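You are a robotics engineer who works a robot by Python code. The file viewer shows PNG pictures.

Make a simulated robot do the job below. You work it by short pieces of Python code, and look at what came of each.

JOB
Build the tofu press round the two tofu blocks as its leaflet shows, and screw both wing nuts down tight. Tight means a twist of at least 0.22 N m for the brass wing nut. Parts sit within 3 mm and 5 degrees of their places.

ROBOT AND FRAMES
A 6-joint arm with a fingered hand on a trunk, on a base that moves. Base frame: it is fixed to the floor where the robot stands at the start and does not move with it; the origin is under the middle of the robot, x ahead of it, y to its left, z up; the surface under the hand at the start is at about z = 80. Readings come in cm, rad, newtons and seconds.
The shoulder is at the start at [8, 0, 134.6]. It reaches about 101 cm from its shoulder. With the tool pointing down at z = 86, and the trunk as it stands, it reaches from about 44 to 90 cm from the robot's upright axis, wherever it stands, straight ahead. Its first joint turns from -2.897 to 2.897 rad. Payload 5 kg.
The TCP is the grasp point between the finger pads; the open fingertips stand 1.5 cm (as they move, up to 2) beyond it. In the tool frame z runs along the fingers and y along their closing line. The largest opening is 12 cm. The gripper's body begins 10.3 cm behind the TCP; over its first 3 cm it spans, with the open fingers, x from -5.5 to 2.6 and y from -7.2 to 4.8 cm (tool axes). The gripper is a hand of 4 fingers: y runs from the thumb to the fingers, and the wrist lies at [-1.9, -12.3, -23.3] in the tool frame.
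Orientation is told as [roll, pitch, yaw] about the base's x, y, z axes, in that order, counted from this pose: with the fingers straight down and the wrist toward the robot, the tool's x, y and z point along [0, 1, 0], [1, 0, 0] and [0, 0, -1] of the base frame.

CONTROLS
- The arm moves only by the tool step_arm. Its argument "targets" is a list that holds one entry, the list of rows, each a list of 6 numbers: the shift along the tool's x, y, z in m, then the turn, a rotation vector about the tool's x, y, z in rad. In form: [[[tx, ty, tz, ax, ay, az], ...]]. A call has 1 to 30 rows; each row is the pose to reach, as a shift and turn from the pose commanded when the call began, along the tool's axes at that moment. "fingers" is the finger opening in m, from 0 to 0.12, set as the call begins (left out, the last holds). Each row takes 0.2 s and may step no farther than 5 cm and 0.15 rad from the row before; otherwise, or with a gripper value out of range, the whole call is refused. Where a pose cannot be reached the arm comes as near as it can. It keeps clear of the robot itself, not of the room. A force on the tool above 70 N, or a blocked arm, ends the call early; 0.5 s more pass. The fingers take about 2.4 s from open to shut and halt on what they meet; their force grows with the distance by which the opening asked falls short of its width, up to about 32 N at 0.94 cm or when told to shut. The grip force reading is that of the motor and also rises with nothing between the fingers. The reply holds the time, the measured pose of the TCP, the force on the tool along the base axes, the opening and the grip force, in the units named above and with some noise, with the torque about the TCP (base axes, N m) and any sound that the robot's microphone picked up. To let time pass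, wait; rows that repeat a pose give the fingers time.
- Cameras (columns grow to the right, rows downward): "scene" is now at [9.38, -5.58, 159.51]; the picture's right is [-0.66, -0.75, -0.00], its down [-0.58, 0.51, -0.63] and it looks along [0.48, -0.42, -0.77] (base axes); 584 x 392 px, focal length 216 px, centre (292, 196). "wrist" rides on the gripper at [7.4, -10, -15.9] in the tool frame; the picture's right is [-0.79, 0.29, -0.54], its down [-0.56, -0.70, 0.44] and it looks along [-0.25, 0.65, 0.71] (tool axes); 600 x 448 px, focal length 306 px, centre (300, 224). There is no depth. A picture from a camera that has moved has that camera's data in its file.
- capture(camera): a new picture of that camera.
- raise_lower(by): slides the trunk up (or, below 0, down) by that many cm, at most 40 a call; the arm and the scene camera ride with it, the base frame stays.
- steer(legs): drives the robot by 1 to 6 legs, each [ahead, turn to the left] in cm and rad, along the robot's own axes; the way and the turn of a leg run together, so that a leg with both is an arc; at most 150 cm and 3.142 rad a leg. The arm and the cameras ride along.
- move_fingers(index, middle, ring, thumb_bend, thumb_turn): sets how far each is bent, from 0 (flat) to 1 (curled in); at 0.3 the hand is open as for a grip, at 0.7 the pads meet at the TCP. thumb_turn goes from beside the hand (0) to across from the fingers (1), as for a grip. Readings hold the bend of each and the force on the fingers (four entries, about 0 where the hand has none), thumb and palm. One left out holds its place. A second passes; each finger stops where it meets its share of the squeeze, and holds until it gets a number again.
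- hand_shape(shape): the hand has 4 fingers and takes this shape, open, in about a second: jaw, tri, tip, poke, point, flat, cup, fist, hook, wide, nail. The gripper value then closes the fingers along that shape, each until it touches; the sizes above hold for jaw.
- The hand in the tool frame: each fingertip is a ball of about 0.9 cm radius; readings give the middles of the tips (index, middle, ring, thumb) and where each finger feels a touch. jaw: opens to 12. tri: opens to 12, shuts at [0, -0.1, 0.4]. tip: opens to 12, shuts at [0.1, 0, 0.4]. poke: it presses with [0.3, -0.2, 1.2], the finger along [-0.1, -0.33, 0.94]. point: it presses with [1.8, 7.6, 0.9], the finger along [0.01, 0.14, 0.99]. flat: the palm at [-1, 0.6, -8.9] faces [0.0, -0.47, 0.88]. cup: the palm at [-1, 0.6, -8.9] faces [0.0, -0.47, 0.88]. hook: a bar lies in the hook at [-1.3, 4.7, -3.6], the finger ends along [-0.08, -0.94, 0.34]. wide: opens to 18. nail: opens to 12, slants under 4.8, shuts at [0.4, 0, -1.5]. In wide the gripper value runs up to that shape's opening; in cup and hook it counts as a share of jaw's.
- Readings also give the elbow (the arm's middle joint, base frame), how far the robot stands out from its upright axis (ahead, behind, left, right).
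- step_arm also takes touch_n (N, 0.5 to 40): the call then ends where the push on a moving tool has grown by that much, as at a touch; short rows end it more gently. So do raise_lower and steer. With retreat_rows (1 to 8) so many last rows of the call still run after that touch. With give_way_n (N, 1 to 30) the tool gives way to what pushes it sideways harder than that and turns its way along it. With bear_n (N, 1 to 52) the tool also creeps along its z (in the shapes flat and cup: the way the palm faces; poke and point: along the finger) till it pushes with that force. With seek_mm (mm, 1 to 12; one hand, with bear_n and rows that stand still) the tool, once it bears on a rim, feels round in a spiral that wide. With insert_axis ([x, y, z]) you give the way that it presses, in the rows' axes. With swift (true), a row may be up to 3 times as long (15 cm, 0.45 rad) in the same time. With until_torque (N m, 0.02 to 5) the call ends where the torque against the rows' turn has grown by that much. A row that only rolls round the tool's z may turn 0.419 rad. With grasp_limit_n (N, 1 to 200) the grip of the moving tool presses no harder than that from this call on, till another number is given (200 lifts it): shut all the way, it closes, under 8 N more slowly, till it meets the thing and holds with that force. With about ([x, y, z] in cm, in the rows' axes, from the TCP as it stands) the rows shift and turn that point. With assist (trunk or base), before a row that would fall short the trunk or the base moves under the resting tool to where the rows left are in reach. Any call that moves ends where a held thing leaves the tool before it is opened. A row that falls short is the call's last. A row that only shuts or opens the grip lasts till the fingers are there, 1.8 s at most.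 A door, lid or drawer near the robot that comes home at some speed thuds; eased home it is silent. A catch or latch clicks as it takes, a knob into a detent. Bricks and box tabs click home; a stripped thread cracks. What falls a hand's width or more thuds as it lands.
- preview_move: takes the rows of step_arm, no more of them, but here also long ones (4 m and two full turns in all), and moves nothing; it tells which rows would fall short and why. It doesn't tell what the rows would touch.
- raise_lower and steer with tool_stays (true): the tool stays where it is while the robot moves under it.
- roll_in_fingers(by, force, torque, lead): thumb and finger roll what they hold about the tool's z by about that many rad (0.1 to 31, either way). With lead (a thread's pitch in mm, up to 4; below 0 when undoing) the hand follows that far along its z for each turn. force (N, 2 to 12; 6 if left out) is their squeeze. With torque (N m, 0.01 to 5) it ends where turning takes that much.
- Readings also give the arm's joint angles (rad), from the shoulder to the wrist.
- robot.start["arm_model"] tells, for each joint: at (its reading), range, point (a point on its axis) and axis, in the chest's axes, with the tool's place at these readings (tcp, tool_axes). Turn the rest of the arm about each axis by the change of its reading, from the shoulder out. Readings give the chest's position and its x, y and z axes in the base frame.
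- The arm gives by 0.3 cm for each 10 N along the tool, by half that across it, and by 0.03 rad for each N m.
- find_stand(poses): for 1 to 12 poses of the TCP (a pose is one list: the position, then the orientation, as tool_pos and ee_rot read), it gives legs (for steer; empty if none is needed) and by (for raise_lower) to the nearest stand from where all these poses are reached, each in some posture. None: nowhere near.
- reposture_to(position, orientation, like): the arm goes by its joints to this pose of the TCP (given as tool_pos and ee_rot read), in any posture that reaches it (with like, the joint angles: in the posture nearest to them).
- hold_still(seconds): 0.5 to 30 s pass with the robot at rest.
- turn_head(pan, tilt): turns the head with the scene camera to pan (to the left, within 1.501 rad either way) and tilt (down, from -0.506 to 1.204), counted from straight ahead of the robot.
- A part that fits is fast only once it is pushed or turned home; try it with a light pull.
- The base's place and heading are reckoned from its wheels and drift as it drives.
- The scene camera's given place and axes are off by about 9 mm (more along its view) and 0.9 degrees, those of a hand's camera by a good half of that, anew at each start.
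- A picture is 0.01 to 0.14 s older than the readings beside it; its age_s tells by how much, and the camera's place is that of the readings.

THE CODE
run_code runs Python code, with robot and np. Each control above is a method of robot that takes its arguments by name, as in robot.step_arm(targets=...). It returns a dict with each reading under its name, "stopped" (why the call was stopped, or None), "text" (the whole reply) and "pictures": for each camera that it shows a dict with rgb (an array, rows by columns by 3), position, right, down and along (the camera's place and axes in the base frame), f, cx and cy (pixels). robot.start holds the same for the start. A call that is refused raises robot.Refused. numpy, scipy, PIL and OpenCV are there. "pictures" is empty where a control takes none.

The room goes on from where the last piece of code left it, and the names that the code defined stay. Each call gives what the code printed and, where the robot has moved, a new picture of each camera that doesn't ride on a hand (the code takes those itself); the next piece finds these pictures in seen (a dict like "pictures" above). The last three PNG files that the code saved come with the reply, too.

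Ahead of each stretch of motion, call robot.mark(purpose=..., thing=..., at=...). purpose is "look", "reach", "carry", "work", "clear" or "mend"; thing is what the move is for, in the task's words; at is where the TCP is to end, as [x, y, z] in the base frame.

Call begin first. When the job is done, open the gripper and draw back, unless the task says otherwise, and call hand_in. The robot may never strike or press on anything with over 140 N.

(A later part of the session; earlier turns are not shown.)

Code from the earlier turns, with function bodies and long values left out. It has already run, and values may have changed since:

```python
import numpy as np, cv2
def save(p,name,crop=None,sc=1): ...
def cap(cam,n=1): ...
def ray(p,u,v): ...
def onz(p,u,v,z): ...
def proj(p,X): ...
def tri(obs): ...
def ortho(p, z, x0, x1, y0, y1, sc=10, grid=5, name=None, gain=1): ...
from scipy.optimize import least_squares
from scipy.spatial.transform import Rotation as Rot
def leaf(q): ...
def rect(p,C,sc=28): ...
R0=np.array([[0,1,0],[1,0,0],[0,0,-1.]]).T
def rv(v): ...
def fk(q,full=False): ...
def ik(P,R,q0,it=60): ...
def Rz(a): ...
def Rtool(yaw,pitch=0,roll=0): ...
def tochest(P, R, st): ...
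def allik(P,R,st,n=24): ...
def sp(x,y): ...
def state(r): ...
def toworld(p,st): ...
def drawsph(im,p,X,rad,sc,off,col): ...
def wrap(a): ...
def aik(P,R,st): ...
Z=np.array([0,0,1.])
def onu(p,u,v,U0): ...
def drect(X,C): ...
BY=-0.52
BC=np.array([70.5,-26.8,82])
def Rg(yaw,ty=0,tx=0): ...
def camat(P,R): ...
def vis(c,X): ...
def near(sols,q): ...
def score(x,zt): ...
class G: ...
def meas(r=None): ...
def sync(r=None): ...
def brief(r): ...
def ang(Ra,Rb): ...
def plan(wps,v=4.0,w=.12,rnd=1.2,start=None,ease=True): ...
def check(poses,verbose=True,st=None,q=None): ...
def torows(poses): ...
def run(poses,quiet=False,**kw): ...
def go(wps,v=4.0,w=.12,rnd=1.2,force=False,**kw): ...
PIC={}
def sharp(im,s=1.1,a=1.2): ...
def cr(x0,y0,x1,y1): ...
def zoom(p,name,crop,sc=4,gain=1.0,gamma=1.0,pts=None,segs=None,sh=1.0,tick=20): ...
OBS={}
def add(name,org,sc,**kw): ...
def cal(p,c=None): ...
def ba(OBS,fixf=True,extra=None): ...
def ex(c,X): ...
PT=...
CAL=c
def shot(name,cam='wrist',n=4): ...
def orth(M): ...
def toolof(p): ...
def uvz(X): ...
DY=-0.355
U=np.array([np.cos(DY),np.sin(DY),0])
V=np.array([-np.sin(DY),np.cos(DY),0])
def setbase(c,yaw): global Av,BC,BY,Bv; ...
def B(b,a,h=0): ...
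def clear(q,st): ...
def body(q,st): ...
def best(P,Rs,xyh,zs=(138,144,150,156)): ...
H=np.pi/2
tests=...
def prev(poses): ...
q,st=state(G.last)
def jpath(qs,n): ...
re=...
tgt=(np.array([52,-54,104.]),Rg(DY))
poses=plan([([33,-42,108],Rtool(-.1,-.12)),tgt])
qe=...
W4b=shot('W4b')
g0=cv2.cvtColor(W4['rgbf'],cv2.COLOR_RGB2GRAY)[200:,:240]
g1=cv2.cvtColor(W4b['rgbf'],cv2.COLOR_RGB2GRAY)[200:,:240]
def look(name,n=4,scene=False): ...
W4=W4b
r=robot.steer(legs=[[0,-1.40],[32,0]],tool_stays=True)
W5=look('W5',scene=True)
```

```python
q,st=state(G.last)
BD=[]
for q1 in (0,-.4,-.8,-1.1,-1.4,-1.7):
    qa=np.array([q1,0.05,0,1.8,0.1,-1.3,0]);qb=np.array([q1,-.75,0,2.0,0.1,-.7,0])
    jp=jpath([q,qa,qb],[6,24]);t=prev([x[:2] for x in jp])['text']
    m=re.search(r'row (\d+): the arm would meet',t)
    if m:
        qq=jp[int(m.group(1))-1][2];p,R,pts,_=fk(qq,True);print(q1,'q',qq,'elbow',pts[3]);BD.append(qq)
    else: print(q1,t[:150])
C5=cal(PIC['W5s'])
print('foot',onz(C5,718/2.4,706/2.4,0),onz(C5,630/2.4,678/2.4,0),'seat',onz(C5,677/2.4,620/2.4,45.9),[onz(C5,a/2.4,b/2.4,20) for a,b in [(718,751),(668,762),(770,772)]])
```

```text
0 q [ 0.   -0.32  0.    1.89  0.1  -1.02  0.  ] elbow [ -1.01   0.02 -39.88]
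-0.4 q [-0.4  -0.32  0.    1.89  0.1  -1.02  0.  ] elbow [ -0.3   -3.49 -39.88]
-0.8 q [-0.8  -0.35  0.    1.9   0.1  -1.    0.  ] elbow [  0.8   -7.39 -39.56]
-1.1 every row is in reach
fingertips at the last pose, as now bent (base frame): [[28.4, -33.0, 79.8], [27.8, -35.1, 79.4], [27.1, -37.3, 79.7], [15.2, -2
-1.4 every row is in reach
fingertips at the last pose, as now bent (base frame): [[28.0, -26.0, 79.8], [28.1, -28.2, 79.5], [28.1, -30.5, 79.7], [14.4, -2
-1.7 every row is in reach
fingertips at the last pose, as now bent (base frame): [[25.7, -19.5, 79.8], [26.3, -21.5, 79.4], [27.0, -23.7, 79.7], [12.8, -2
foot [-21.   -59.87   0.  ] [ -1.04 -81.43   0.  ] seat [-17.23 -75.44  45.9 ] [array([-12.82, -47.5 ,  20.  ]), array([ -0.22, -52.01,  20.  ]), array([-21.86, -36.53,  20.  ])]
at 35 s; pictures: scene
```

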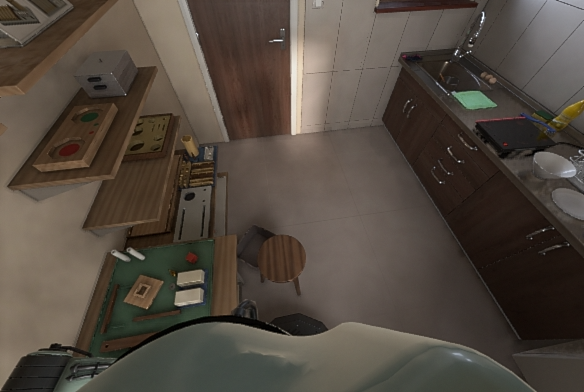

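```python
def selfok(q):
    e=fk(q,True)[2][3]
    return not(e[0]<1.8 and abs(q[0])<1.1) and abs(q[0])<2.0
def best(P,Rs,xyh,zs=(132,138,144,150,156)):
    b=(-99,None,None,None)
    for i,R in enumerate(Rs):
      for z in zs:
        s=[*xyh,z]
        for q in aik(P,R,s):
            if q[3]<.42 or abs(q[5])>1.95 or q[5]>0 or abs(q[4])>1.7 or not selfok(q): continue
            c=min(min(clear(q,s)),8)
            if c>=b[0]: b=(round(float(c),1),z,i,q)
    return b
def D(u,v,z): return u*U+v*V+z*Z
picks=[('log1 F',D(54.5,-30,84),[Rg(DY)]),('log1 B',D(54.5,-30,84),[Rg(DY+2*H)]),('log3 F',D(61,-30,84),[Rg(DY)]),('log6 F',D(70,-30,84),[Rg(DY)]),('tofu R',D(49,-53,84),[Rg(DY+H)]),('wash1',D(47.5,-26.5,82),[Rg(DY+k*H/2) for k in range(-2,3)]),('sleeve',D(79,-75,88),[Rg(DY+k*H/2) for k in range(-2,1)]),('strip2',D(80,-52,82),[Rg(DY)]),('bar',D(64,-41.5,82),[Rg(DY+H)]),('bar',D(64,-41.5,82),[Rg(DY-H)])]
tests[5]=('back',B(5.7,-2,1.5),[Rg(BY),Rg(BY,.2),Rg(BY,0,-.15),Rg(BY,0,.15)])
for xyh in [(4.35,-22.8,-1.376),(8.5,-30.8,-1.096),(8.5,-30.8,-1.45),(7.4,-29.1,-1.12),(10,-34,-1.1),(10,-34,-1.5)]:
    print(xyh);print('  ',[(n,)+best(P,Rs,xyh)[:3] for n,P,Rs in tests]);print('  ',[(n,)+best(P,Rs,xyh)[:3] for n,P,Rs in picks])
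```

```text
(4.35, -22.8, -1.376)
   [('ctr R', 2.1, 150, 0), ('left log R', 2.4, 150, 0), ('right log', 6.4, 150, 0), ('front T-back', -99, None, None), ('front2 T-back', 1.6, 144, 1), ('back', 3.2, 156, 2), ('bar F', 4.3, 156, 0), ('nutL', 6.8, 144, 0), ('nutR', 8.0, 156, 3)]
   [('log1 F', 8.0, 156, 0), ('log1 B', -99, None, None), ('log3 F', 7.6, 156, 0), ('log6 F', 8.0, 156, 0), ('tofu R', 8.0, 156, 0), ('wash1', 8.0, 156, 4), ('sleeve', 3.6, 132, 1), ('strip2', 0.5, 150, 0), ('bar', 8.0, 150, 0), ('bar', 8.0, 156, 0)]
(8.5, -30.8, -1.096)
   [('ctr R', 4.7, 132, 0), ('left log R', 4.4, 156, 0), ('right log', 6.4, 132, 0), ('front T-back', 1.6, 150, 1), ('front2 T-back', 1.6, 150, 1), ('back', 1.4, 156, 3), ('bar F', 3.6, 156, 0), ('nutL', 6.8, 150, 0), ('nutR', 8.0, 156, 3)]
   [('log1 F', -99, None, None), ('log1 B', -99, None, None), ('log3 F', 7.6, 132, 0), ('log6 F', 8.0, 156, 0), ('tofu R', 8.0, 156, 0), ('wash1', 8.0, 156, 4), ('sleeve', 3.6, 132, 1), ('strip2', 0.5, 156, 0), ('bar', 8.0, 156, 0), ('bar', 8.0, 156, 0)]
(8.5, -30.8, -1.45)
   [('ctr R', 5.5, 156, 0), ('left log R', 6.1, 156, 0), ('right log', 6.4, 132, 0), ('front T-back', 1.6, 144, 1), ('front2 T-back', 1.6, 150, 1), ('back', 1.4, 156, 3), ('bar F', 4.0, 156, 0), ('nutL', 6.8, 144, 0), ('nutR', 8.0, 156, 3)]
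   [('log1 F', 8.0, 156, 0), ('log1 B', -99, None, None), ('log3 F', 7.6, 156, 0), ('log6 F', 8.0, 156, 0), ('tofu R', 8.0, 156, 0), ('wash1', 8.0, 156, 4), ('sleeve', 3.6, 132, 1), ('strip2', 0.5, 156, 0), ('bar', 8.0, 156, 0), ('bar', 8.0, 156, 0)]
(7.4, -29.1, -1.12)
   [('ctr R', 4.5, 156, 0), ('left log R', 4.7, 156, 0), ('right log', 6.4, 132, 0), ('front T-back', 1.3, 144, 1), ('front2 T-back', 1.6, 150, 1), ('back', 1.4, 156, 3), ('bar F', 3.8, 156, 0), ('nutL', 6.8, 150, 0), ('nutR', 8.0, 156, 3)]
   [('log1 F', -99, None, None), ('log1 B', -99, None, None), ('log3 F', 7.6, 156, 0), ('log6 F', 8.0, 156, 0), ('tofu R', 8.0, 156, 0), ('wash1', 8.0, 156, 4), ('sleeve', 3.6, 132, 1), ('strip2', 0.5, 156, 0), ('bar', 8.0, 156, 0), ('bar', 8.0, 156, 0)]
(10, -34, -1.1)
   [('ctr R', 5.9, 132, 0), ('left log R', 4.7, 156, 0), ('right log', 6.4, 132, 0), ('front T-back', 1.6, 150, 1), ('front2 T-back', 1.6, 156, 1), ('back', 1.4, 156, 3), ('bar F', 3.5, 156, 0), ('nutL', 6.8, 150, 0), ('nutR', 8.0, 156, 3)]
   [('log1 F', -99, None, None), ('log1 B', -99, None, None), ('log3 F', 7.6, 132, 0), ('log6 F', 8.0, 156, 0), ('tofu R', -99, None, None), ('wash1', 8.0, 156, 2), ('sleeve', 3.6, 132, 1), ('strip2', 0.5, 156, 0), ('bar', 8.0, 156, 0), ('bar', 8.0, 156, 0)]
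(10, -34, -1.5)
   [('ctr R', 6.0, 156, 0), ('left log R', 6.1, 156, 0), ('right log', 6.4, 132, 0), ('front T-back', 1.6, 144, 1), ('front2 T-back', 1.6, 150, 1), ('back', 1.4, 156, 3), ('bar F', 4.0, 156, 0), ('nutL', 5.2, 150, 3), ('nutR', 8.0, 156, 3)]
   [('log1 F', 8.0, 156, 0), ('log1 B', -99, None, None), ('log3 F', 7.6, 156, 0), ('log6 F', 8.0, 156, 0), ('tofu R', 8.0, 156, 0), ('wash1', 8.0, 156, 4), ('sleeve', 3.6, 132, 1), ('strip2', 0.5, 156, 0), ('bar', 8.0, 156, 0), ('bar', 8.0, 156, 0)]
at 35 s; pictures: none, as the robot has not moved
```

```python
r=robot.steer(legs=[[0,0.27],[8.5,0],[0,-0.3]],tool_stays=True);G.last=r;brief(r);print(r['robot x, y, heading'],r['stands out'])
robot.turn_head(pan=0.95,tilt=0.95)
W6=look('W6',scene=True);sync();brief(G.last);print(W6['tool'][0])
zoom(W6,'a.png',(0,100,520,448),2.7,1.7,.8);save(np.clip(PIC['W6s']['rgbf']*1.5,0,255).astype(np.uint8),'b.png',None,2.4)
zoom(W4,'c.png',(0,100,520,448),2.7,1.7,.8);
```

```text
t 40.3 pos [50.89, -54.55, 104.09] rot [-0.005, -0.002, -0.372] F [0.5, 0.5, 0.0] M [0.01, 0.04, 0.04] w 11.97 ff 0.0 [0.0, 0.0, 0.0, 0.1, 0.0, 0.0] stop stopped in leg 2: the robot was blocked (the scanner: something stands in the base's way); the commanded pose is now the measured one q [-0.52, 0.098, 0.0, 2.068, 0.136, -1.529, -0.194] z 151.6
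  >> stops so far: 2
  >> stopped in leg 2: the robot was blocked (the scanner: something stands in the base's way); the commanded pose is now the measured one
[4.14, -22.88, -1.125] [58.1, 29.6, 35.4, 33.8]
t 42.9 pos [50.89, -54.55, 104.08] rot [-0.005, -0.002, -0.372] F [-0.3, 0.1, -0.2] M [-0.04, 0.03, -0.01] w 11.97 ff 0.1 [0.1, 0.0, 0.0, 0.0, 0.0, 0.0] stop None q [-0.52, 0.098, 0.0, 2.068, 0.136, -1.529, -0.194] z 151.6
  >> mean force: [0.04, -0.07, 0.18]
  >> stops so far: 2
[ 50.97 -54.66 104.21]
at 43 s; pictures: scene, a.png, b.png, c.png
```

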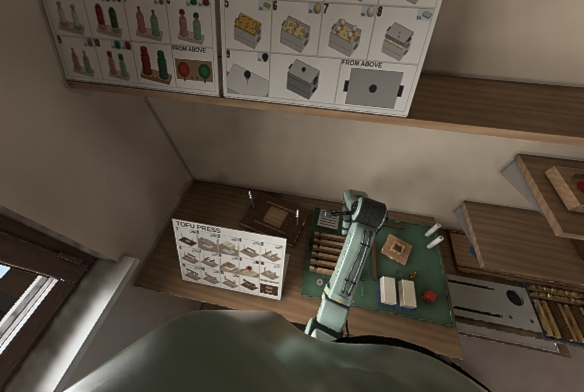

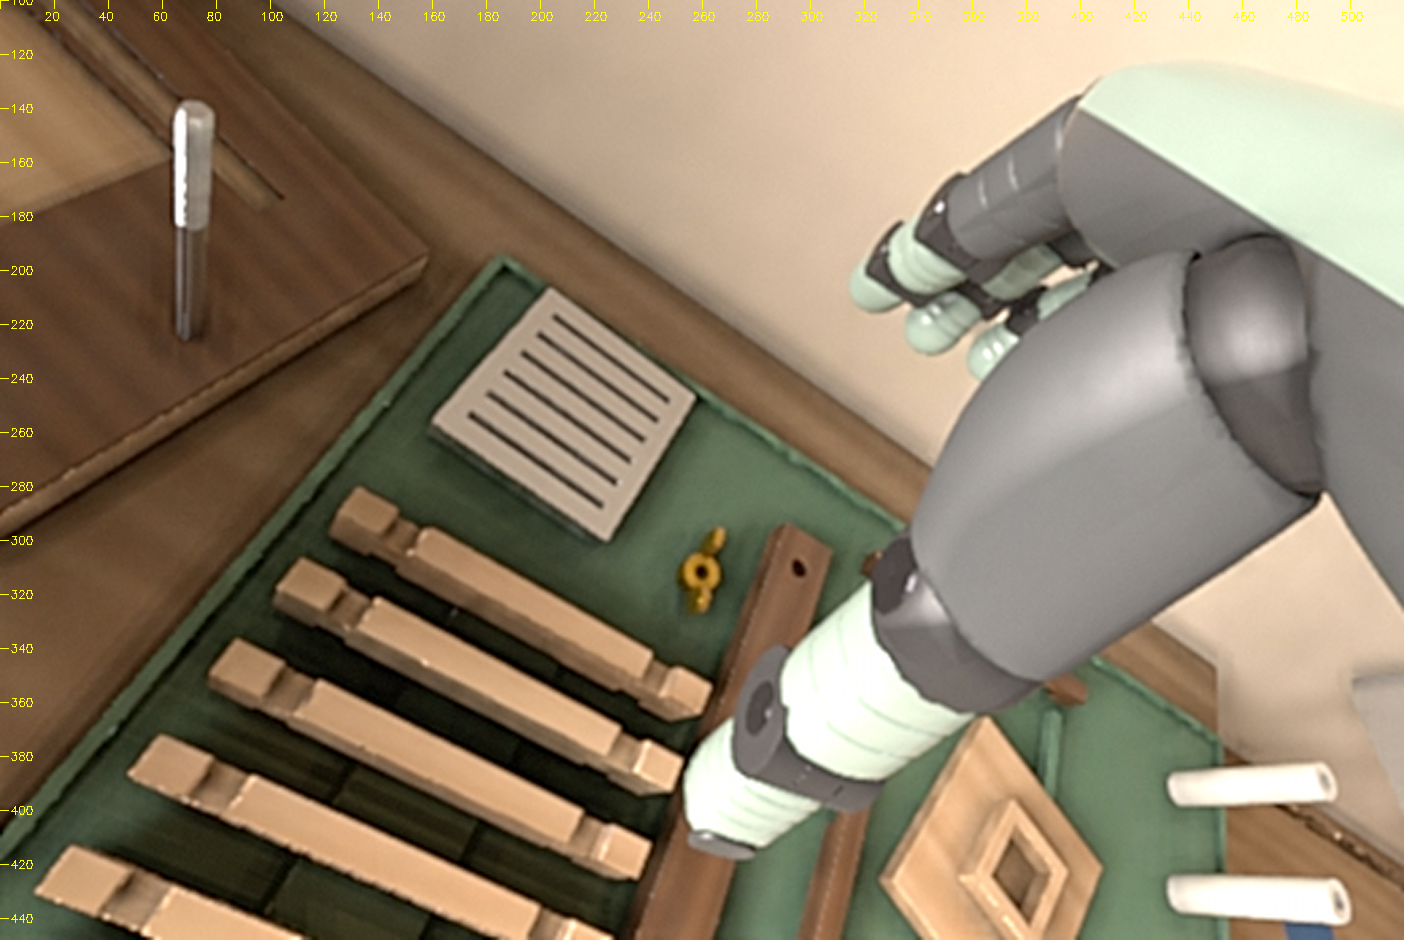

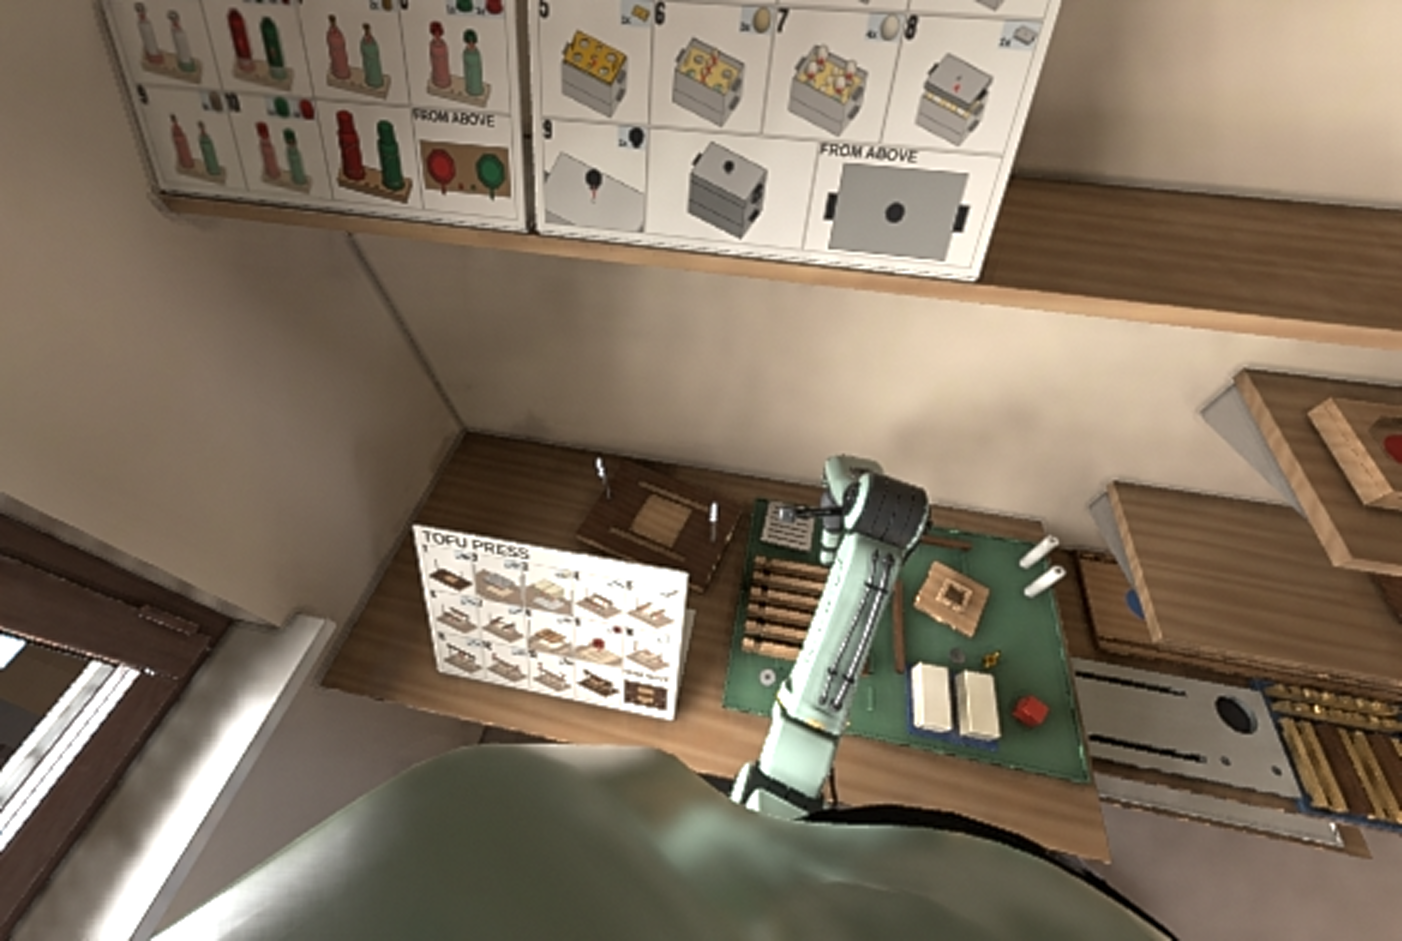

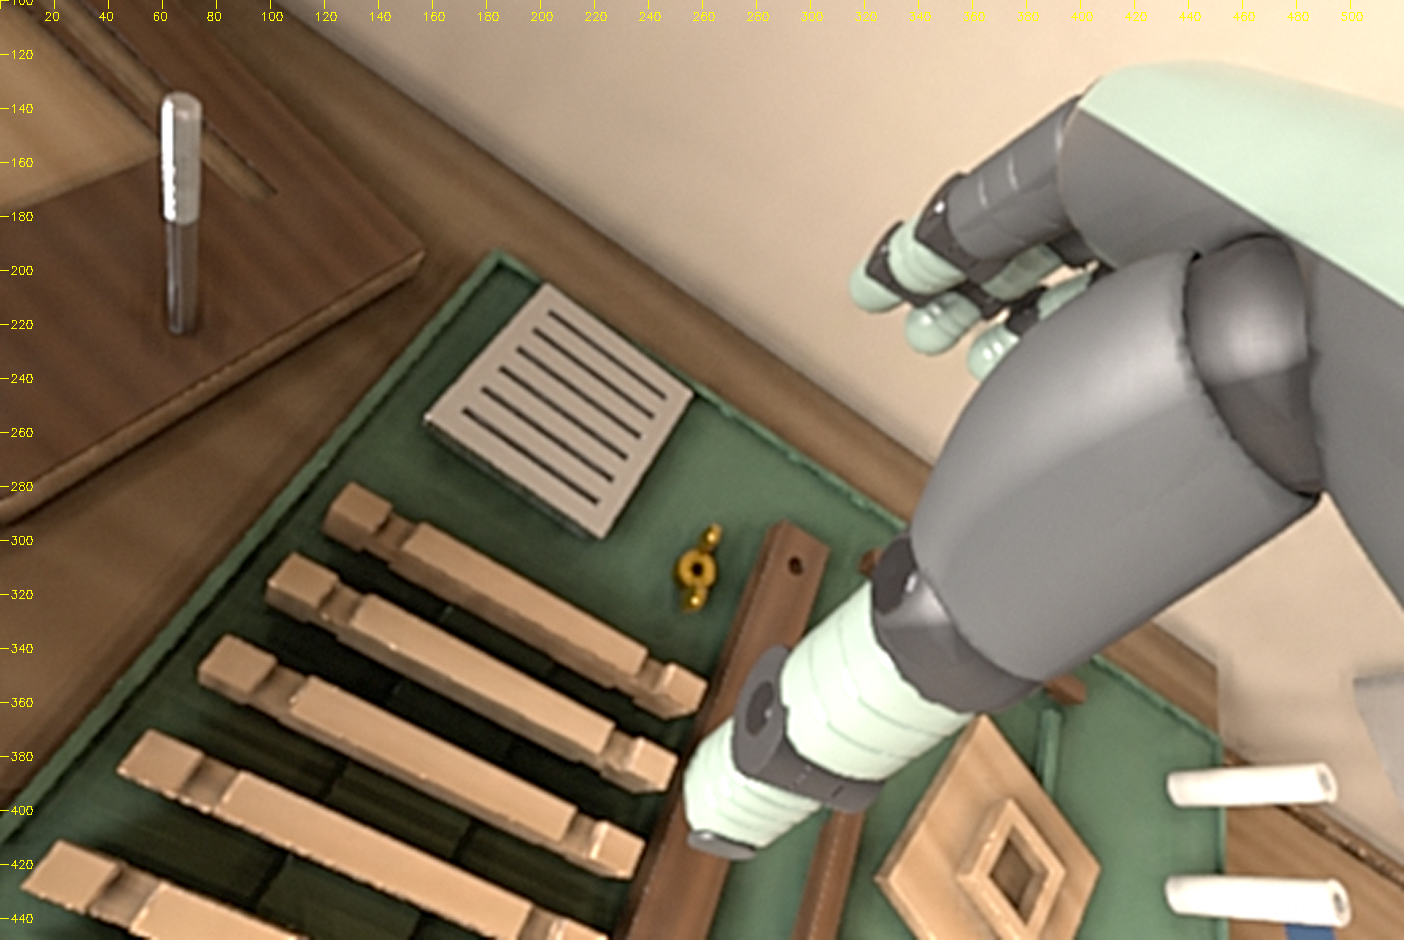

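```python
add('W6',(0,100),2.7,gFL=(432,423),gBL=(550,287),gBR=(696,397),gFR=(607,541),nut1=(701,572),hF=(798,568),bBR=(428,250),sl1=(1325,783),sl2=(1340,902),lid2=(1102,868),rodR=(194,112),trayBL=(503,255),rodRf=(187,332))
add('W4',(0,100),2.7,gFL=(424,418),gBL=(546,283),gBR=(693,393),gFR=(602,538),nut1=(697,570),hF=(796,565),bBR=(424,248),sl1=(1325,783),sl2=(1340,902),lid2=(1101,868),rodR=(182,105),trayBL=(499,251),rodRf=(181,326))
add('W2',(0,0),3,trayBL=(799,589));add('W1',(20,0),4,trayBL=(815,388))
add('W6s',(0,0),2.4,lTL=(414,526),lTR=(689,573),lBR=(674,719),lBL=(437,672),wash1=(767,677),wash2=(958,655),sl1=(1054,540),sl2=(1059,570),rodL=(599,460),rodR=(714,505),trayFL=(724,709),nut2=(991,660))
del OBS['bFR']['W0']
for n in PIC: PIC[n]['ep']=2 if n.startswith('W6') else 1 if n.startswith('W5') else 0
EP={0:np.array([-.02,0,0,0.]),1:np.zeros(4),2:np.zeros(4)};G.ep=2
def cal(p,c=None,ep=None):
    if 'raw' in p: p=p['raw']
    k='w' if p['cx']==300 else 's';c=CAL[k] if c is None else c[k];e=(ep or EP)[p.get('ep',G.ep)]
    M=orth(np.array([p['right'],p['down'],p['along']]).T);E=Rz(e[0])
    pos=E@(p['position']+M@c[:3])+e[1:4];M2=E@M@rv(c[3:6])
    o=dict(p);o.update(position=pos,right=M2[:,0],down=M2[:,1],along=M2[:,2],f=p['f']*(1+c[6]),raw=p);return o
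def ba(OBS,fixf=True,extra=None,eps=(0,),wt={}):
    names=[k for k in OBS if len(OBS[k])>=2];used={n for k in names for n in OBS[k]}
    X0=np.array([tri([(cal(PIC[n]),*uv) for n,uv in OBS[k].items()])[0] for k in names]);ne=4*len(eps)
    def un(x):
        ep=dict(EP)
        for i,e in enumerate(eps): ep[e]=x[16+4*i:20+4*i]
        return {'w':x[:8],'s':x[8:16]},ep,x[16+ne:].reshape(-1,3)
    def res(x):
        c,ep,X=un(x);cams={n:cal(PIC[n],c,ep) for n in used};out=[]
        for k,Xk in zip(names,X):
            for n,uv in OBS[k].items(): out.append((proj(cams[n],Xk)-uv)/wt.get(n,.5))
        out.append(x[:8]/np.array([.3,.3,.4,.006,.006,.006,1e-5 if fixf else .02,1]));out.append(x[8:16]/np.array([.5,.5,.8,.01,.01,.01,1e-5 if fixf else .02,1]))
        out.append(np.array([ep[e][3]/.03 for e in eps]))
        if extra: out.append(extra(c,dict(zip(names,X))))
        return np.concatenate(out)
    r=least_squares(res,np.r_[CAL['w'],CAL['s'],np.ravel([EP[e] for e in eps]),X0.ravel()],loss='soft_l1',f_scale=1.5,x_scale='jac')
    c,ep,X=un(r.x);return c,ep,dict(zip(names,X)),r
WT_={'W1':1.,'W2':1.,'W3':1.,'S4':1.,'S0':.7,'W6s':1.}
CAL,EP,PT,r=ba(OBS,True,ex,wt=WT_);print('cost',r.cost,np.round(CAL['w'],4).tolist(),np.round(CAL['s'],4).tolist(),np.round(EP[0],4).tolist())
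DY=-0.355+EP[0][0];U=np.array([np.cos(DY),np.sin(DY),0]);V=np.array([-np.sin(DY),np.cos(DY),0])
for k,X in PT.items(): print(k,X,'uv %.1f %.1f'%(X@U,X@V),{n:np.round(proj(cal(PIC[n]),X)-uv,1).tolist() for n,uv in OBS[k].items()})
LEAF=np.array([PT['lTL'],PT['lTR'],PT['lBR'],PT['lBL']])
d=PT['rodL']-PT['rodR'];setbase([*(PT['rodL']+PT['rodR'])[:2]/2,PT['rodRf'][2]],np.arctan2(-d[0],d[1]));print(BC,BY)
c6=cal(W6);print('wall',uvz(onz(c6,340/2.7,100+30/2.7,80.3)),uvz(onz(c6,900/2.7,100+445/2.7,80.3)))
```

```text
cost 35.33917127283161 [-0.5779, 0.3168, -0.5224, -0.001, -0.0003, -0.0076, 0.0, 0.0] [0.2072, -0.474, 1.4708, -0.0059, 0.0025, 0.0084, 0.0, -0.0] [-0.017, -0.1184, -0.1194, 0.0559]
wash1 [ 34.23 -42.55  81.88] uv 47.3 -27.2 {'W0': [-0.0, 0.1], 'W1': [0.2, -0.3], 'W2': [-0.4, 0.9], 'W3': [0.1, -1.3], 'S0': [-0.1, -0.1], 'S4': [0.1, -0.1], 'W6s': [0.3, 0.1]}
hN [ 33.68 -58.63  82.88] uv 52.7 -42.4 {'W0': [0.0, -0.0], 'W1': [0.1, -0.1], 'W2': [-0.2, 0.3], 'S0': [-0.0, -0.1], 'S4': [-0.5, -0.0]}
hF [ 55.72 -67.17  82.89] uv 76.3 -42.3 {'W0': [-0.0, 0.1], 'W1': [0.2, -0.2], 'W2': [0.1, 0.1], 'W3': [-0.3, -0.5], 'S0': [-0.4, -0.1], 'S4': [0.7, 0.2], 'W6': [0.1, -0.0], 'W4': [-0.1, 0.1]}
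trayFL [ 31.32 -34.    81.58] uv 41.5 -20.3 {'W0': [-0.3, 0.2], 'W1': [0.6, -0.8], 'W2': [-0.0, 0.2], 'S0': [0.2, -1.1], 'W6s': [-0.7, -1.5]}
foot [ 48.58 -32.7   80.75] uv 57.1 -12.8 {'W0': [0.0, 0.0], 'W1': [0.4, -0.1], 'W2': [-0.4, 0.0]}
bFR [ 51.26 -34.57  83.25] uv 60.3 -13.6 {'W1': [-0.0, -1.0], 'W2': [0.1, 0.6]}
bBR [ 67.85 -45.9   83.24] uv 79.9 -18.1 {'W0': [-0.1, -0.2], 'W1': [0.5, -0.8], 'W2': [0.5, -1.0], 'W6': [0.2, 0.8], 'W4': [-0.1, -0.3]}
gFL [ 59.56 -47.88  82.7 ] uv 72.9 -23.0 {'W0': [-0.2, 0.0], 'W1': [-0.0, -0.0], 'W2': [-0.7, 0.8], 'S0': [0.2, 0.2], 'S4': [1.2, 0.1], 'W6': [-0.4, -0.3], 'W4': [0.6, 0.0]}
gBL [ 68.31 -51.91  82.71] uv 82.5 -23.5 {'W0': [-0.0, 0.4], 'W1': [0.9, -0.1], 'W2': [0.7, -0.2], 'S0': [-0.2, 0.4], 'S4': [0.2, 1.3], 'W6': [-0.2, 0.0], 'W4': [-0.0, -0.1]}
gBR [ 64.24 -60.7   82.7 ] uv 81.9 -33.2 {'W0': [-0.3, 0.2], 'W1': [0.2, -1.1], 'W2': [-0.0, -0.2], 'S0': [-0.3, -0.0], 'S4': [-0.3, 0.1], 'W6': [0.0, -0.0], 'W4': [0.2, 0.1]}
gFR [ 55.55 -56.58  82.67] uv 72.3 -32.5 {'W0': [0.6, -0.3], 'W1': [-0.3, -0.3], 'W2': [0.2, -0.2], 'S0': [-0.1, -0.2], 'S4': [0.1, -0.4], 'W6': [-0.2, 0.2], 'W4': [0.1, 0.1]}
t1a [ 31.04 -67.54  85.76] uv 53.5 -51.6 {'W0': [-0.1, 0.0], 'W1': [0.6, -0.0]}
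t1b [ 29.37 -71.6   85.76] uv 53.4 -56.0 {'W0': [0.0, 0.1], 'W1': [-0.2, -0.3]}
t2a [ 28.45 -74.35  85.76] uv 53.5 -58.9 {'W0': [-0.1, -0.0], 'W1': [0.3, 0.1]}
t2b [ 26.72 -78.49  85.76] uv 53.4 -63.4 {'W0': [0.1, -0.2], 'W1': [-0.3, 0.8]}
nut2 [ 29.78 -81.29  82.59] uv 57.3 -64.9 {'W0': [-0.1, 0.0], 'W1': [0.2, -0.1], 'W6s': [0.3, 0.0]}
nut1 [ 54.8  -61.62  82.59] uv 73.4 -37.5 {'W0': [-0.1, 0.1], 'W1': [0.0, -0.7], 'W2': [0.1, -0.1], 'W6': [-0.1, 0.2], 'W4': [0.2, -0.1]}
mat1 [ 21.52 -63.    81.89] uv 42.9 -50.9 {'W0': [0.0, 0.1], 'W1': [-0.2, -0.6]}
mat2 [ 16.61 -75.81  81.88] uv 43.0 -64.6 {'W0': [0.1, -0.0], 'W1': [-0.4, 0.1]}
rodR [ 60.92 -38.38  97.02] uv 70.7 -13.6 {'W1': [1.6, 0.9], 'W2': [0.3, 1.2], 'S0': [0.1, 0.2], 'S4': [0.1, 0.8], 'W6': [0.1, 0.2], 'W4': [-0.3, -0.5], 'W6s': [0.4, -0.3]}
rodRf [ 60.93 -38.37  83.27] uv 70.7 -13.6 {'W1': [-0.4, 0.6], 'W2': [-0.6, 0.9], 'S4': [-0.2, 0.2], 'W6': [0.3, -0.2], 'W4': [-0.3, 0.1]}
lid2 [ 41.74 -87.52  82.67] uv 70.7 -66.4 {'W1': [0.0, -0.2], 'W2': [-0.3, 0.3], 'W6': [-0.2, 0.0], 'W4': [0.2, -0.0]}
wash2 [ 31.78 -76.39  81.53] uv 57.4 -59.6 {'W1': [0.6, -0.3], 'S0': [0.2, 0.7], 'S4': [-0.1, -0.1], 'W6s': [-0.2, 0.2]}
rodL [ 74.56 -18.95  97.02] uv 76.3 9.4 {'W2': [0.5, 0.4], 'S0': [0.2, 0.1], 'S4': [-0.4, -0.6], 'W6s': [-0.1, -0.3]}
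lTR [ 44.66 -31.12 106.92] uv 52.9 -12.8 {'W2': [-0.1, 0.1], 'S0': [0.1, -0.4], 'S4': [-0.2, 0.6], 'W6s': [-0.2, -0.3]}
rodLf [ 74.56 -18.96  83.26] uv 76.4 9.4 {'W2': [-1.5, 0.4], 'S0': [-0.3, -0.5], 'S4': [-0.5, 0.6]}
lBL [45.96 13.65 80.46] uv 37.9 29.4 {'W3': [0.0, -0.1], 'S0': [-0.0, 0.1], 'S4': [-0.3, 0.4], 'W6s': [0.9, -0.2]}
lBR [ 30.77 -25.73  80.45] uv 38.0 -12.8 {'W3': [-0.1, -0.2], 'S0': [0.1, -0.1], 'W6s': [0.1, 0.4]}
lTL [ 59.74   8.21 106.91] uv 52.7 29.4 {'S0': [-0.0, 0.0], 'S4': [0.5, 0.2], 'W6s': [-0.4, -0.5]}
sl1 [ 45.71 -97.56  91.18] uv 78.0 -74.3 {'S0': [-0.1, -0.1], 'S4': [0.1, 0.5], 'W2': [0.0, -0.0], 'W6': [-0.3, -0.0], 'W4': [0.5, -0.0], 'W6s': [-0.5, 0.3]}
sl2 [ 40.18 -95.56  91.19] uv 72.2 -74.4 {'S0': [0.1, -0.2], 'S4': [-0.4, 0.5], 'W6': [-0.4, -0.2], 'W4': [0.3, 0.2], 'W6s': [0.6, 0.2]}
deskBR [  55.76 -111.78   76.59] uv 92.6 -83.9 {'S0': [0.3, 0.1], 'S4': [-0.6, -0.2]}
trayBL [ 70.22 -49.52  81.44] uv 83.4 -20.6 {'W6': [-0.0, 0.1], 'W4': [0.1, -0.1], 'W2': [-0.6, -0.4], 'W1': [0.2, 0.1]}
[ 67.74 -28.66  83.27] -0.6121008040193687
wall [90.67 -6.27 80.3 ] [ 89.49 -47.81  80.3 ]
at 43 s; pictures: none, as the robot has not moved
```

```python
WALL=88.7
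q,st=state(G.last);print(st)
def best(P,Rs,xyh,zs=(126,132,138,141,144,147,150,153,156),q4m=.36):
    b=(-99,None,None,None)
    for i,R in enumerate(Rs):
      for z in zs:
        s=[*xyh,z]
        for q in aik(P,R,s):
            if q[3]<q4m or abs(q[5])>1.97 or q[5]>0 or abs(q[4])>1.7 or not selfok(q): continue
            c=min(min(clear(q,s)),8)
            if c>=b[0]: b=(round(float(c),1),z,i,q)
    return b
tests=[('ctr R',B(0,0,1),[Rg(BY+H)]),('tofu L',B(0,2.3,4),[Rg(BY+H)]),('left log R',B(0,5.7,3),[Rg(BY+H)]),('right log',B(3,-5.7,3),[Rg(BY+H)]),('front T-back',B(-5.7,0,1.5),[Rg(BY+2*H,t) for t in (0,-.1,-.2,-.3)]),('front T-back off',B(-5.7,-2,1.5),[Rg(BY+2*H,t) for t in (0,-.1,-.2,-.3)]),('front2 T-back',B(-5.7,0,4.5),[Rg(BY+2*H,t) for t in (0,-.1,-.2,-.3)]),('back',B(5.7,0,1.5),[Rg(BY)]),('back2',B(5.7,0,4.5),[Rg(BY)]),('bar F',B(0,0,10),[Rg(BY)]),('nutL',B(0,11.8,12),[Rg(BY+k*H/2) for k in range(-1,4)]),('nutR',B(0,-11.8,12),[Rg(BY+k*H/2) for k in range(-1,4)])]
picks=[('log1 F',D(54.5,-30,84),[Rg(DY)]),('log2 F',D(57.5,-30,84),[Rg(DY)]),('log3 F',D(61,-30,84),[Rg(DY)]),('log6 F',D(70,-30,84),[Rg(DY)]),('tofu R',D(49,-53,84),[Rg(DY+H)]),('wash1',D(47.5,-26.5,82),[Rg(DY+k*H/2) for k in range(-2,3)]),('sleeve',D(79,-75,88),[Rg(DY+k*H/2) for k in range(-2,1)]),('strip2',D(80,-52,82),[Rg(DY)]),('bar',D(64,-41.5,82),[Rg(DY+H)])]
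for xyh in [tuple(st[:3]),(4.14,-22.88,-.8),(9.1,-26.3,-.6),(9.1,-26.3,-1.3)]:
    print(xyh)
    for n,P,Rs in tests+picks: print('  ',n,best(P,Rs,xyh))
```

```text
[  3.95 -23.03  -1.12 151.6 ]
(np.float64(3.95), np.float64(-23.03), np.float64(-1.124098521187253))
   ctr R (4.4, 156, 0, array([-0.95,  0.59,  0.  ,  0.59,  0.71, -1.  , -1.47]))
   tofu L (4.6, 156, 0, array([-0.99,  0.57,  0.  ,  0.72,  0.66, -1.06, -1.36]))
   left log R (6.1, 156, 0, array([-1.04,  0.69,  0.  ,  0.45,  0.71, -0.92, -1.42]))
   right log (7.9, 156, 0, array([-0.84,  0.57,  0.  ,  0.69,  0.68, -1.13, -1.51]))
   front T-back (3.5, 147, 3, array([-1.02,  0.79,  0.  ,  0.48,  0.53, -1.74, -2.77]))
   front T-back off (3.6, 147, 2, array([-1.03,  0.79,  0.  ,  0.5 ,  0.46, -1.78, -2.71]))
   front2 T-back (3.7, 150, 3, array([-1.02,  0.79,  0.  ,  0.48,  0.53, -1.74, -2.77]))
   back (0.4, 156, 0, array([-1.19,  0.49,  0.  ,  0.77, -0.55, -0.82,  0.97]))
   back2 (1.6, 156, 0, array([-1.19,  0.45,  0.  ,  0.94, -0.5 , -0.92,  0.89]))
   bar F (3.7, 156, 0, array([-1.27,  0.29,  0.  ,  1.35, -0.46, -1.18,  0.83]))
   nutL (8.0, 150, 0, array([-1.47,  0.89,  0.  ,  0.53, -0.63, -1.56,  1.8 ]))
   nutR (8.0, 156, 3, array([-0.74,  0.35,  0.  ,  1.32,  0.63, -1.51, -1.33]))
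   log1 F (7.6, 132, 0, array([-0.49, -0.22,  0.  ,  2.39,  0.16, -1.54, -0.21]))
   log2 F (6.9, 156, 0, array([-0.52, -0.22,  0.  ,  1.67,  0.19, -0.82, -0.32]))
   log3 F (7.0, 156, 0, array([-0.54, -0.14,  0.  ,  1.59,  0.17, -0.82, -0.28]))
   log6 F (8.0, 156, 0, array([-0.59,  0.08,  0.  ,  1.35,  0.14, -0.8 , -0.22]))
   tofu R (8.0, 156, 0, array([ 0.13,  0.42,  0.  ,  0.87,  0.4 , -1.8 , -2.46]))
   wash1 (8.0, 156, 4, array([-0.35, -0.06,  0.  ,  1.45,  0.59, -1.66, -2.  ]))
   sleeve (5.0, 126, 1, array([-0.06,  0.85,  0.  ,  1.1 , -0.06, -1.31,  0.09]))
   strip2 (1.9, 153, 0, array([-0.23,  0.68,  0.  ,  0.44,  0.55, -0.61, -0.89]))
   bar (8.0, 153, 0, array([-0.22,  0.57,  0.  ,  0.64,  0.54, -1.58, -2.2 ]))
(4.14, -22.88, -0.8)
   ctr R (2.9, 156, 0, array([-0.59,  0.49,  0.  ,  0.76,  0.68, -1.08, -1.45]))
   tofu L (3.3, 156, 0, array([-0.63,  0.48,  0.  ,  0.87,  0.64, -1.13, -1.35]))
   left log R (3.9, 156, 0, array([-0.68,  0.56,  0.  ,  0.7 ,  0.67, -1.03, -1.36]))
   right log (6.6, 156, 0, array([-0.47,  0.5 ,  0.  ,  0.82,  0.67, -1.19, -1.5 ]))
   front T-back (3.7, 150, 3, array([-0.67,  0.74,  0.  ,  0.5 ,  0.52, -1.72, -2.81]))
   front T-back off (3.6, 150, 2, array([-0.67,  0.73,  0.  ,  0.52,  0.44, -1.76, -2.75]))
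   front2 T-back (3.7, 153, 3, array([-0.67,  0.74,  0.  ,  0.5 ,  0.52, -1.72, -2.81]))
   back (-0.4, 156, 0, array([-0.84,  0.4 ,  0.  ,  0.92, -0.51, -0.85,  0.9 ]))
   back2 (0.9, 156, 0, array([-0.84,  0.37,  0.  ,  1.06, -0.47, -0.95,  0.83]))
   bar F (3.4, 156, 0, array([-0.92,  0.23,  0.  ,  1.44, -0.45, -1.19,  0.79]))
   nutL (8.0, 156, 0, array([-1.14,  0.83,  0.  ,  0.46, -0.64, -1.45,  1.87]))
   nutR (8.0, 156, 3, array([-0.37,  0.31,  0.  ,  1.38,  0.63, -1.56, -1.35]))
   log1 F (7.6, 132, 0, array([-0.06, -0.24,  0.  ,  2.4 ,  0.22, -1.55, -0.31]))
   log2 F (7.0, 156, 0, array([-0.1 , -0.24,  0.  ,  1.68,  0.27, -0.84, -0.45]))
   log3 F (7.0, 156, 0, array([-0.13, -0.16,  0.  ,  1.61,  0.24, -0.84, -0.4 ]))
   log6 F (8.0, 156, 0, array([-0.2 ,  0.05,  0.  ,  1.39,  0.19, -0.82, -0.31]))
   tofu R (8.0, 156, 0, array([ 0.5 ,  0.45,  0.  ,  0.81,  0.38, -1.8 , -2.52]))
   wash1 (8.0, 156, 4, array([ 0.05, -0.07,  0.  ,  1.46,  0.57, -1.7 , -2.07]))
   sleeve (5.0, 126, 1, array([ 0.31,  0.87,  0.  ,  1.08, -0.03, -1.3 ,  0.05]))
   strip2 (1.9, 153, 0, array([ 0.14,  0.67,  0.  ,  0.46,  0.57, -0.64, -0.95]))
   bar (8.0, 153, 0, array([ 0.16,  0.57,  0.  ,  0.65,  0.53, -1.6 , -2.24]))
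(9.1, -26.3, -0.6)
   ctr R (1.4, 156, 0, array([-0.41,  0.28,  0.  ,  1.1 ,  0.64, -1.17, -1.35]))
   tofu L (1.7, 156, 0, array([-0.45,  0.28,  0.  ,  1.19,  0.61, -1.21, -1.25]))
   left log R (1.1, 156, 0, array([-0.51,  0.34,  0.  ,  1.07,  0.61, -1.13, -1.23]))
   right log (5.2, 156, 0, array([-0.27,  0.28,  0.  ,  1.15,  0.64, -1.29, -1.42]))
   front T-back (3.7, 156, 3, array([-0.49,  0.54,  0.  ,  0.67,  0.53, -1.69, -2.8 ]))
   front T-back off (4.1, 156, 3, array([-0.46,  0.5 ,  0.  ,  0.75,  0.51, -1.73, -2.81]))
   front2 T-back (3.7, 156, 3, array([-0.49,  0.49,  0.  ,  0.86,  0.54, -1.81, -2.73]))
   back (-1.8, 156, 0, array([-0.69,  0.22,  0.  ,  1.19, -0.5 , -0.96,  0.9 ]))
   back2 (-0.3, 156, 0, array([-0.69,  0.2 ,  0.  ,  1.31, -0.47, -1.04,  0.85]))
   bar F (3.0, 156, 0, array([-0.78,  0.09,  0.  ,  1.62, -0.47, -1.26,  0.84]))
   nutL (7.5, 156, 0, array([-1.01,  0.59,  0.  ,  0.92, -0.63, -1.66,  1.79]))
   nutR (8.0, 156, 3, array([-0.16,  0.15,  0.  ,  1.6 ,  0.64, -1.61, -1.33]))
   log1 F (-99, None, None, None)
   log2 F (-99, None, None, None)
   log3 F (7.0, 132, 0, array([ 0.15, -0.24,  0.  ,  2.4 ,  0.22, -1.55, -0.31]))
   log6 F (8.0, 156, 0, array([ 0.05, -0.1 ,  0.  ,  1.55,  0.22, -0.84, -0.37]))
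   tofu R (8.0, 156, 0, array([ 0.81,  0.33,  0.  ,  1.01,  0.33, -1.9 , -2.59]))
   wash1 (8.0, 156, 4, array([ 0.36, -0.2 ,  0.  ,  1.59,  0.53, -1.76, -2.16]))
   sleeve (5.0, 126, 1, array([ 0.58,  0.74,  0.  ,  1.32,  0.01, -1.42, -0.02]))
   strip2 (1.9, 156, 0, array([ 0.41,  0.47,  0.  ,  0.72,  0.57, -0.73, -0.98]))
   bar (8.0, 156, 0, array([ 0.43,  0.41,  0.  ,  0.82,  0.5 , -1.65, -2.29]))
(9.1, -26.3, -1.3)
   ctr R (3.3, 156, 0, array([-1.19,  0.4 ,  0.  ,  0.91,  0.65, -1.07, -1.32]))
   tofu L (3.4, 156, 0, array([-1.22,  0.41,  0.  ,  1.  ,  0.61, -1.12, -1.23]))
   left log R (3.3, 156, 0, array([-1.28,  0.48,  0.  ,  0.84,  0.63, -1.02, -1.23]))
   right log (7.2, 156, 0, array([-1.06,  0.39,  0.  ,  0.99,  0.65, -1.2 , -1.38]))
   front T-back (3.7, 153, 3, array([-1.26,  0.7 ,  0.  ,  0.47,  0.55, -1.62, -2.77]))
   front T-back off (4.2, 153, 3, array([-1.23,  0.63,  0.  ,  0.61,  0.54, -1.69, -2.76]))
   front2 T-back (3.7, 153, 3, array([-1.26,  0.62,  0.  ,  0.72,  0.56, -1.77, -2.68]))
   back (-0.7, 156, 0, array([-1.45,  0.37,  0.  ,  0.98, -0.55, -0.92,  1.  ]))
   back2 (0.7, 156, 0, array([-1.45,  0.34,  0.  ,  1.11, -0.51, -1.02,  0.94]))
   bar F (3.3, 156, 0, array([-1.53,  0.21,  0.  ,  1.46, -0.5 , -1.25,  0.9 ]))
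   nutL (8.0, 153, 0, array([-1.72,  0.8 ,  0.  ,  0.62, -0.62, -1.6 ,  1.86]))
   nutR (8.0, 156, 3, array([-0.96,  0.22,  0.  ,  1.51,  0.62, -1.53, -1.26]))
   log1 F (-99, None, None, None)
   log2 F (6.9, 132, 0, array([-0.74, -0.29,  0.  ,  2.44,  0.12, -1.52, -0.16]))
   log3 F (7.0, 156, 0, array([-0.76, -0.27,  0.  ,  1.7 ,  0.14, -0.8 , -0.23]))
   log6 F (8.0, 156, 0, array([-0.8 , -0.05,  0.  ,  1.5 ,  0.1 , -0.81, -0.17]))
   tofu R (8.0, 156, 0, array([ 0.  ,  0.27,  0.  ,  1.11,  0.39, -1.89, -2.48]))
   wash1 (8.0, 156, 4, array([-0.53, -0.19,  0.  ,  1.58,  0.59, -1.66, -2.  ]))
   sleeve (5.0, 126, 1, array([-0.21,  0.72,  0.  ,  1.37, -0.04, -1.44,  0.06]))
   strip2 (1.9, 156, 0, array([-0.4 ,  0.47,  0.  ,  0.72,  0.51, -0.68, -0.85]))
   bar (8.0, 156, 0, array([-0.38,  0.41,  0.  ,  0.83,  0.54, -1.6 , -2.2 ]))
at 43 s; pictures: none, as the robot has not moved
```

```python
def look(name,n=4,scene=False):
    G.last=robot.hold_still(seconds=0.5);p=shot(name,'wrist',n);p['ep']=G.ep
    if scene: shot(name+'s','scene',n)['ep']=G.ep
    return p
def check(poses,verbose=True,st=None,q=None):
    q_,st_=state(G.last);st=st_ if st is None else st;q=q_ if q is None else q
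    mc=[99,99];mdq=0;ok=True;qs=[]
    for i,(P,R) in enumerate(poses):
        qq=near(aik(P,R,st),q)
        if qq is None: print('no IK at row',i,P);ok=False;continue
        mdq=max(mdq,np.abs(qq-q).max());q=qq;mc=np.minimum(mc,clear(q,st));qs.append(q)
        if not selfok(q): print('column close at row',i,q)
    qs=np.array(qs)
    if verbose and len(qs): print('rows',len(poses),'max dq %.2f'%mdq,'clear leaflet/wall',np.round(mc,1),'min q4 %.2f'%qs[:,3].min(),'|q6| %.2f-%.2f'%(np.abs(qs[:,5]).min(),np.abs(qs[:,5]).max()),'qend',q)
    return ok and mdq<.7 and min(mc)>0
gc=np.mean([PT[k] for k in ('gFL','gBL','gBR','gFR')],0);gy=-0.432
robot.mark(purpose='reach',thing='drain grid',at=[float(gc[0]),float(gc[1]),83.5])
G.last=robot.hand_shape(shape='tri');print(G.last['fingertips'],G.last['bend'])
go([(gc+[0,0,8.5],Rg(gy))],fingers=0.11)
W7=look('W7',scene=True);print(G.last['fingertips'],G.last['bend'],G.last['gripper_width'],W7['tool'][0],G.last['tool_pos'])
zoom(W7,'a.png',(0,0,600,448),2.3,1.7,.8,pts=proj(cal(W7),np.array([PT[k] for k in ('gFL','gBL','gBR','gFR','bBR','trayBL','nut1')])));
```

```text
[[1.16, 6.8, 0.51], [-1.17, 6.84, 0.56], [-3.34, -0.84, -6.27], [-0.01, -7.02, 0.18]] [0.31, 0.3, 0.93, 0.3, 0.97]
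rows 7 max dq 0.13 clear leaflet/wall [11.1  4.6] min q4 1.50 |q6| 1.09-1.51 qend [-0.67  0.23  0.    1.5   0.01 -1.09 -0.02]
t 45.7 pos [62.07, -54.28, 91.29] rot [0.001, 0.002, -0.429] F [-0.5, 0.5, -1.1] M [0.0, -0.03, 0.01] w 11.08 ff 0.0 [0.0, 0.0, 0.0, 0.1, 0.0, 0.0] stop None q [-0.67, 0.237, 0.0, 1.491, 0.019, -1.086, -0.028] z 151.6
  >> joints allow a turn about the tool's z of: [2.094, -1.745]
  >> stops so far: 2
[[1.11, 6.41, 0.49], [-1.11, 6.38, 0.38], [-3.27, -0.82, -6.54], [-0.01, -6.61, 0.37]] [0.33, 0.34, 0.95, 0.32, 0.97] 11.08 [ 62.07 -54.38  91.15] [62.07, -54.3, 91.29]
at 46 s; pictures: scene, a.png
```

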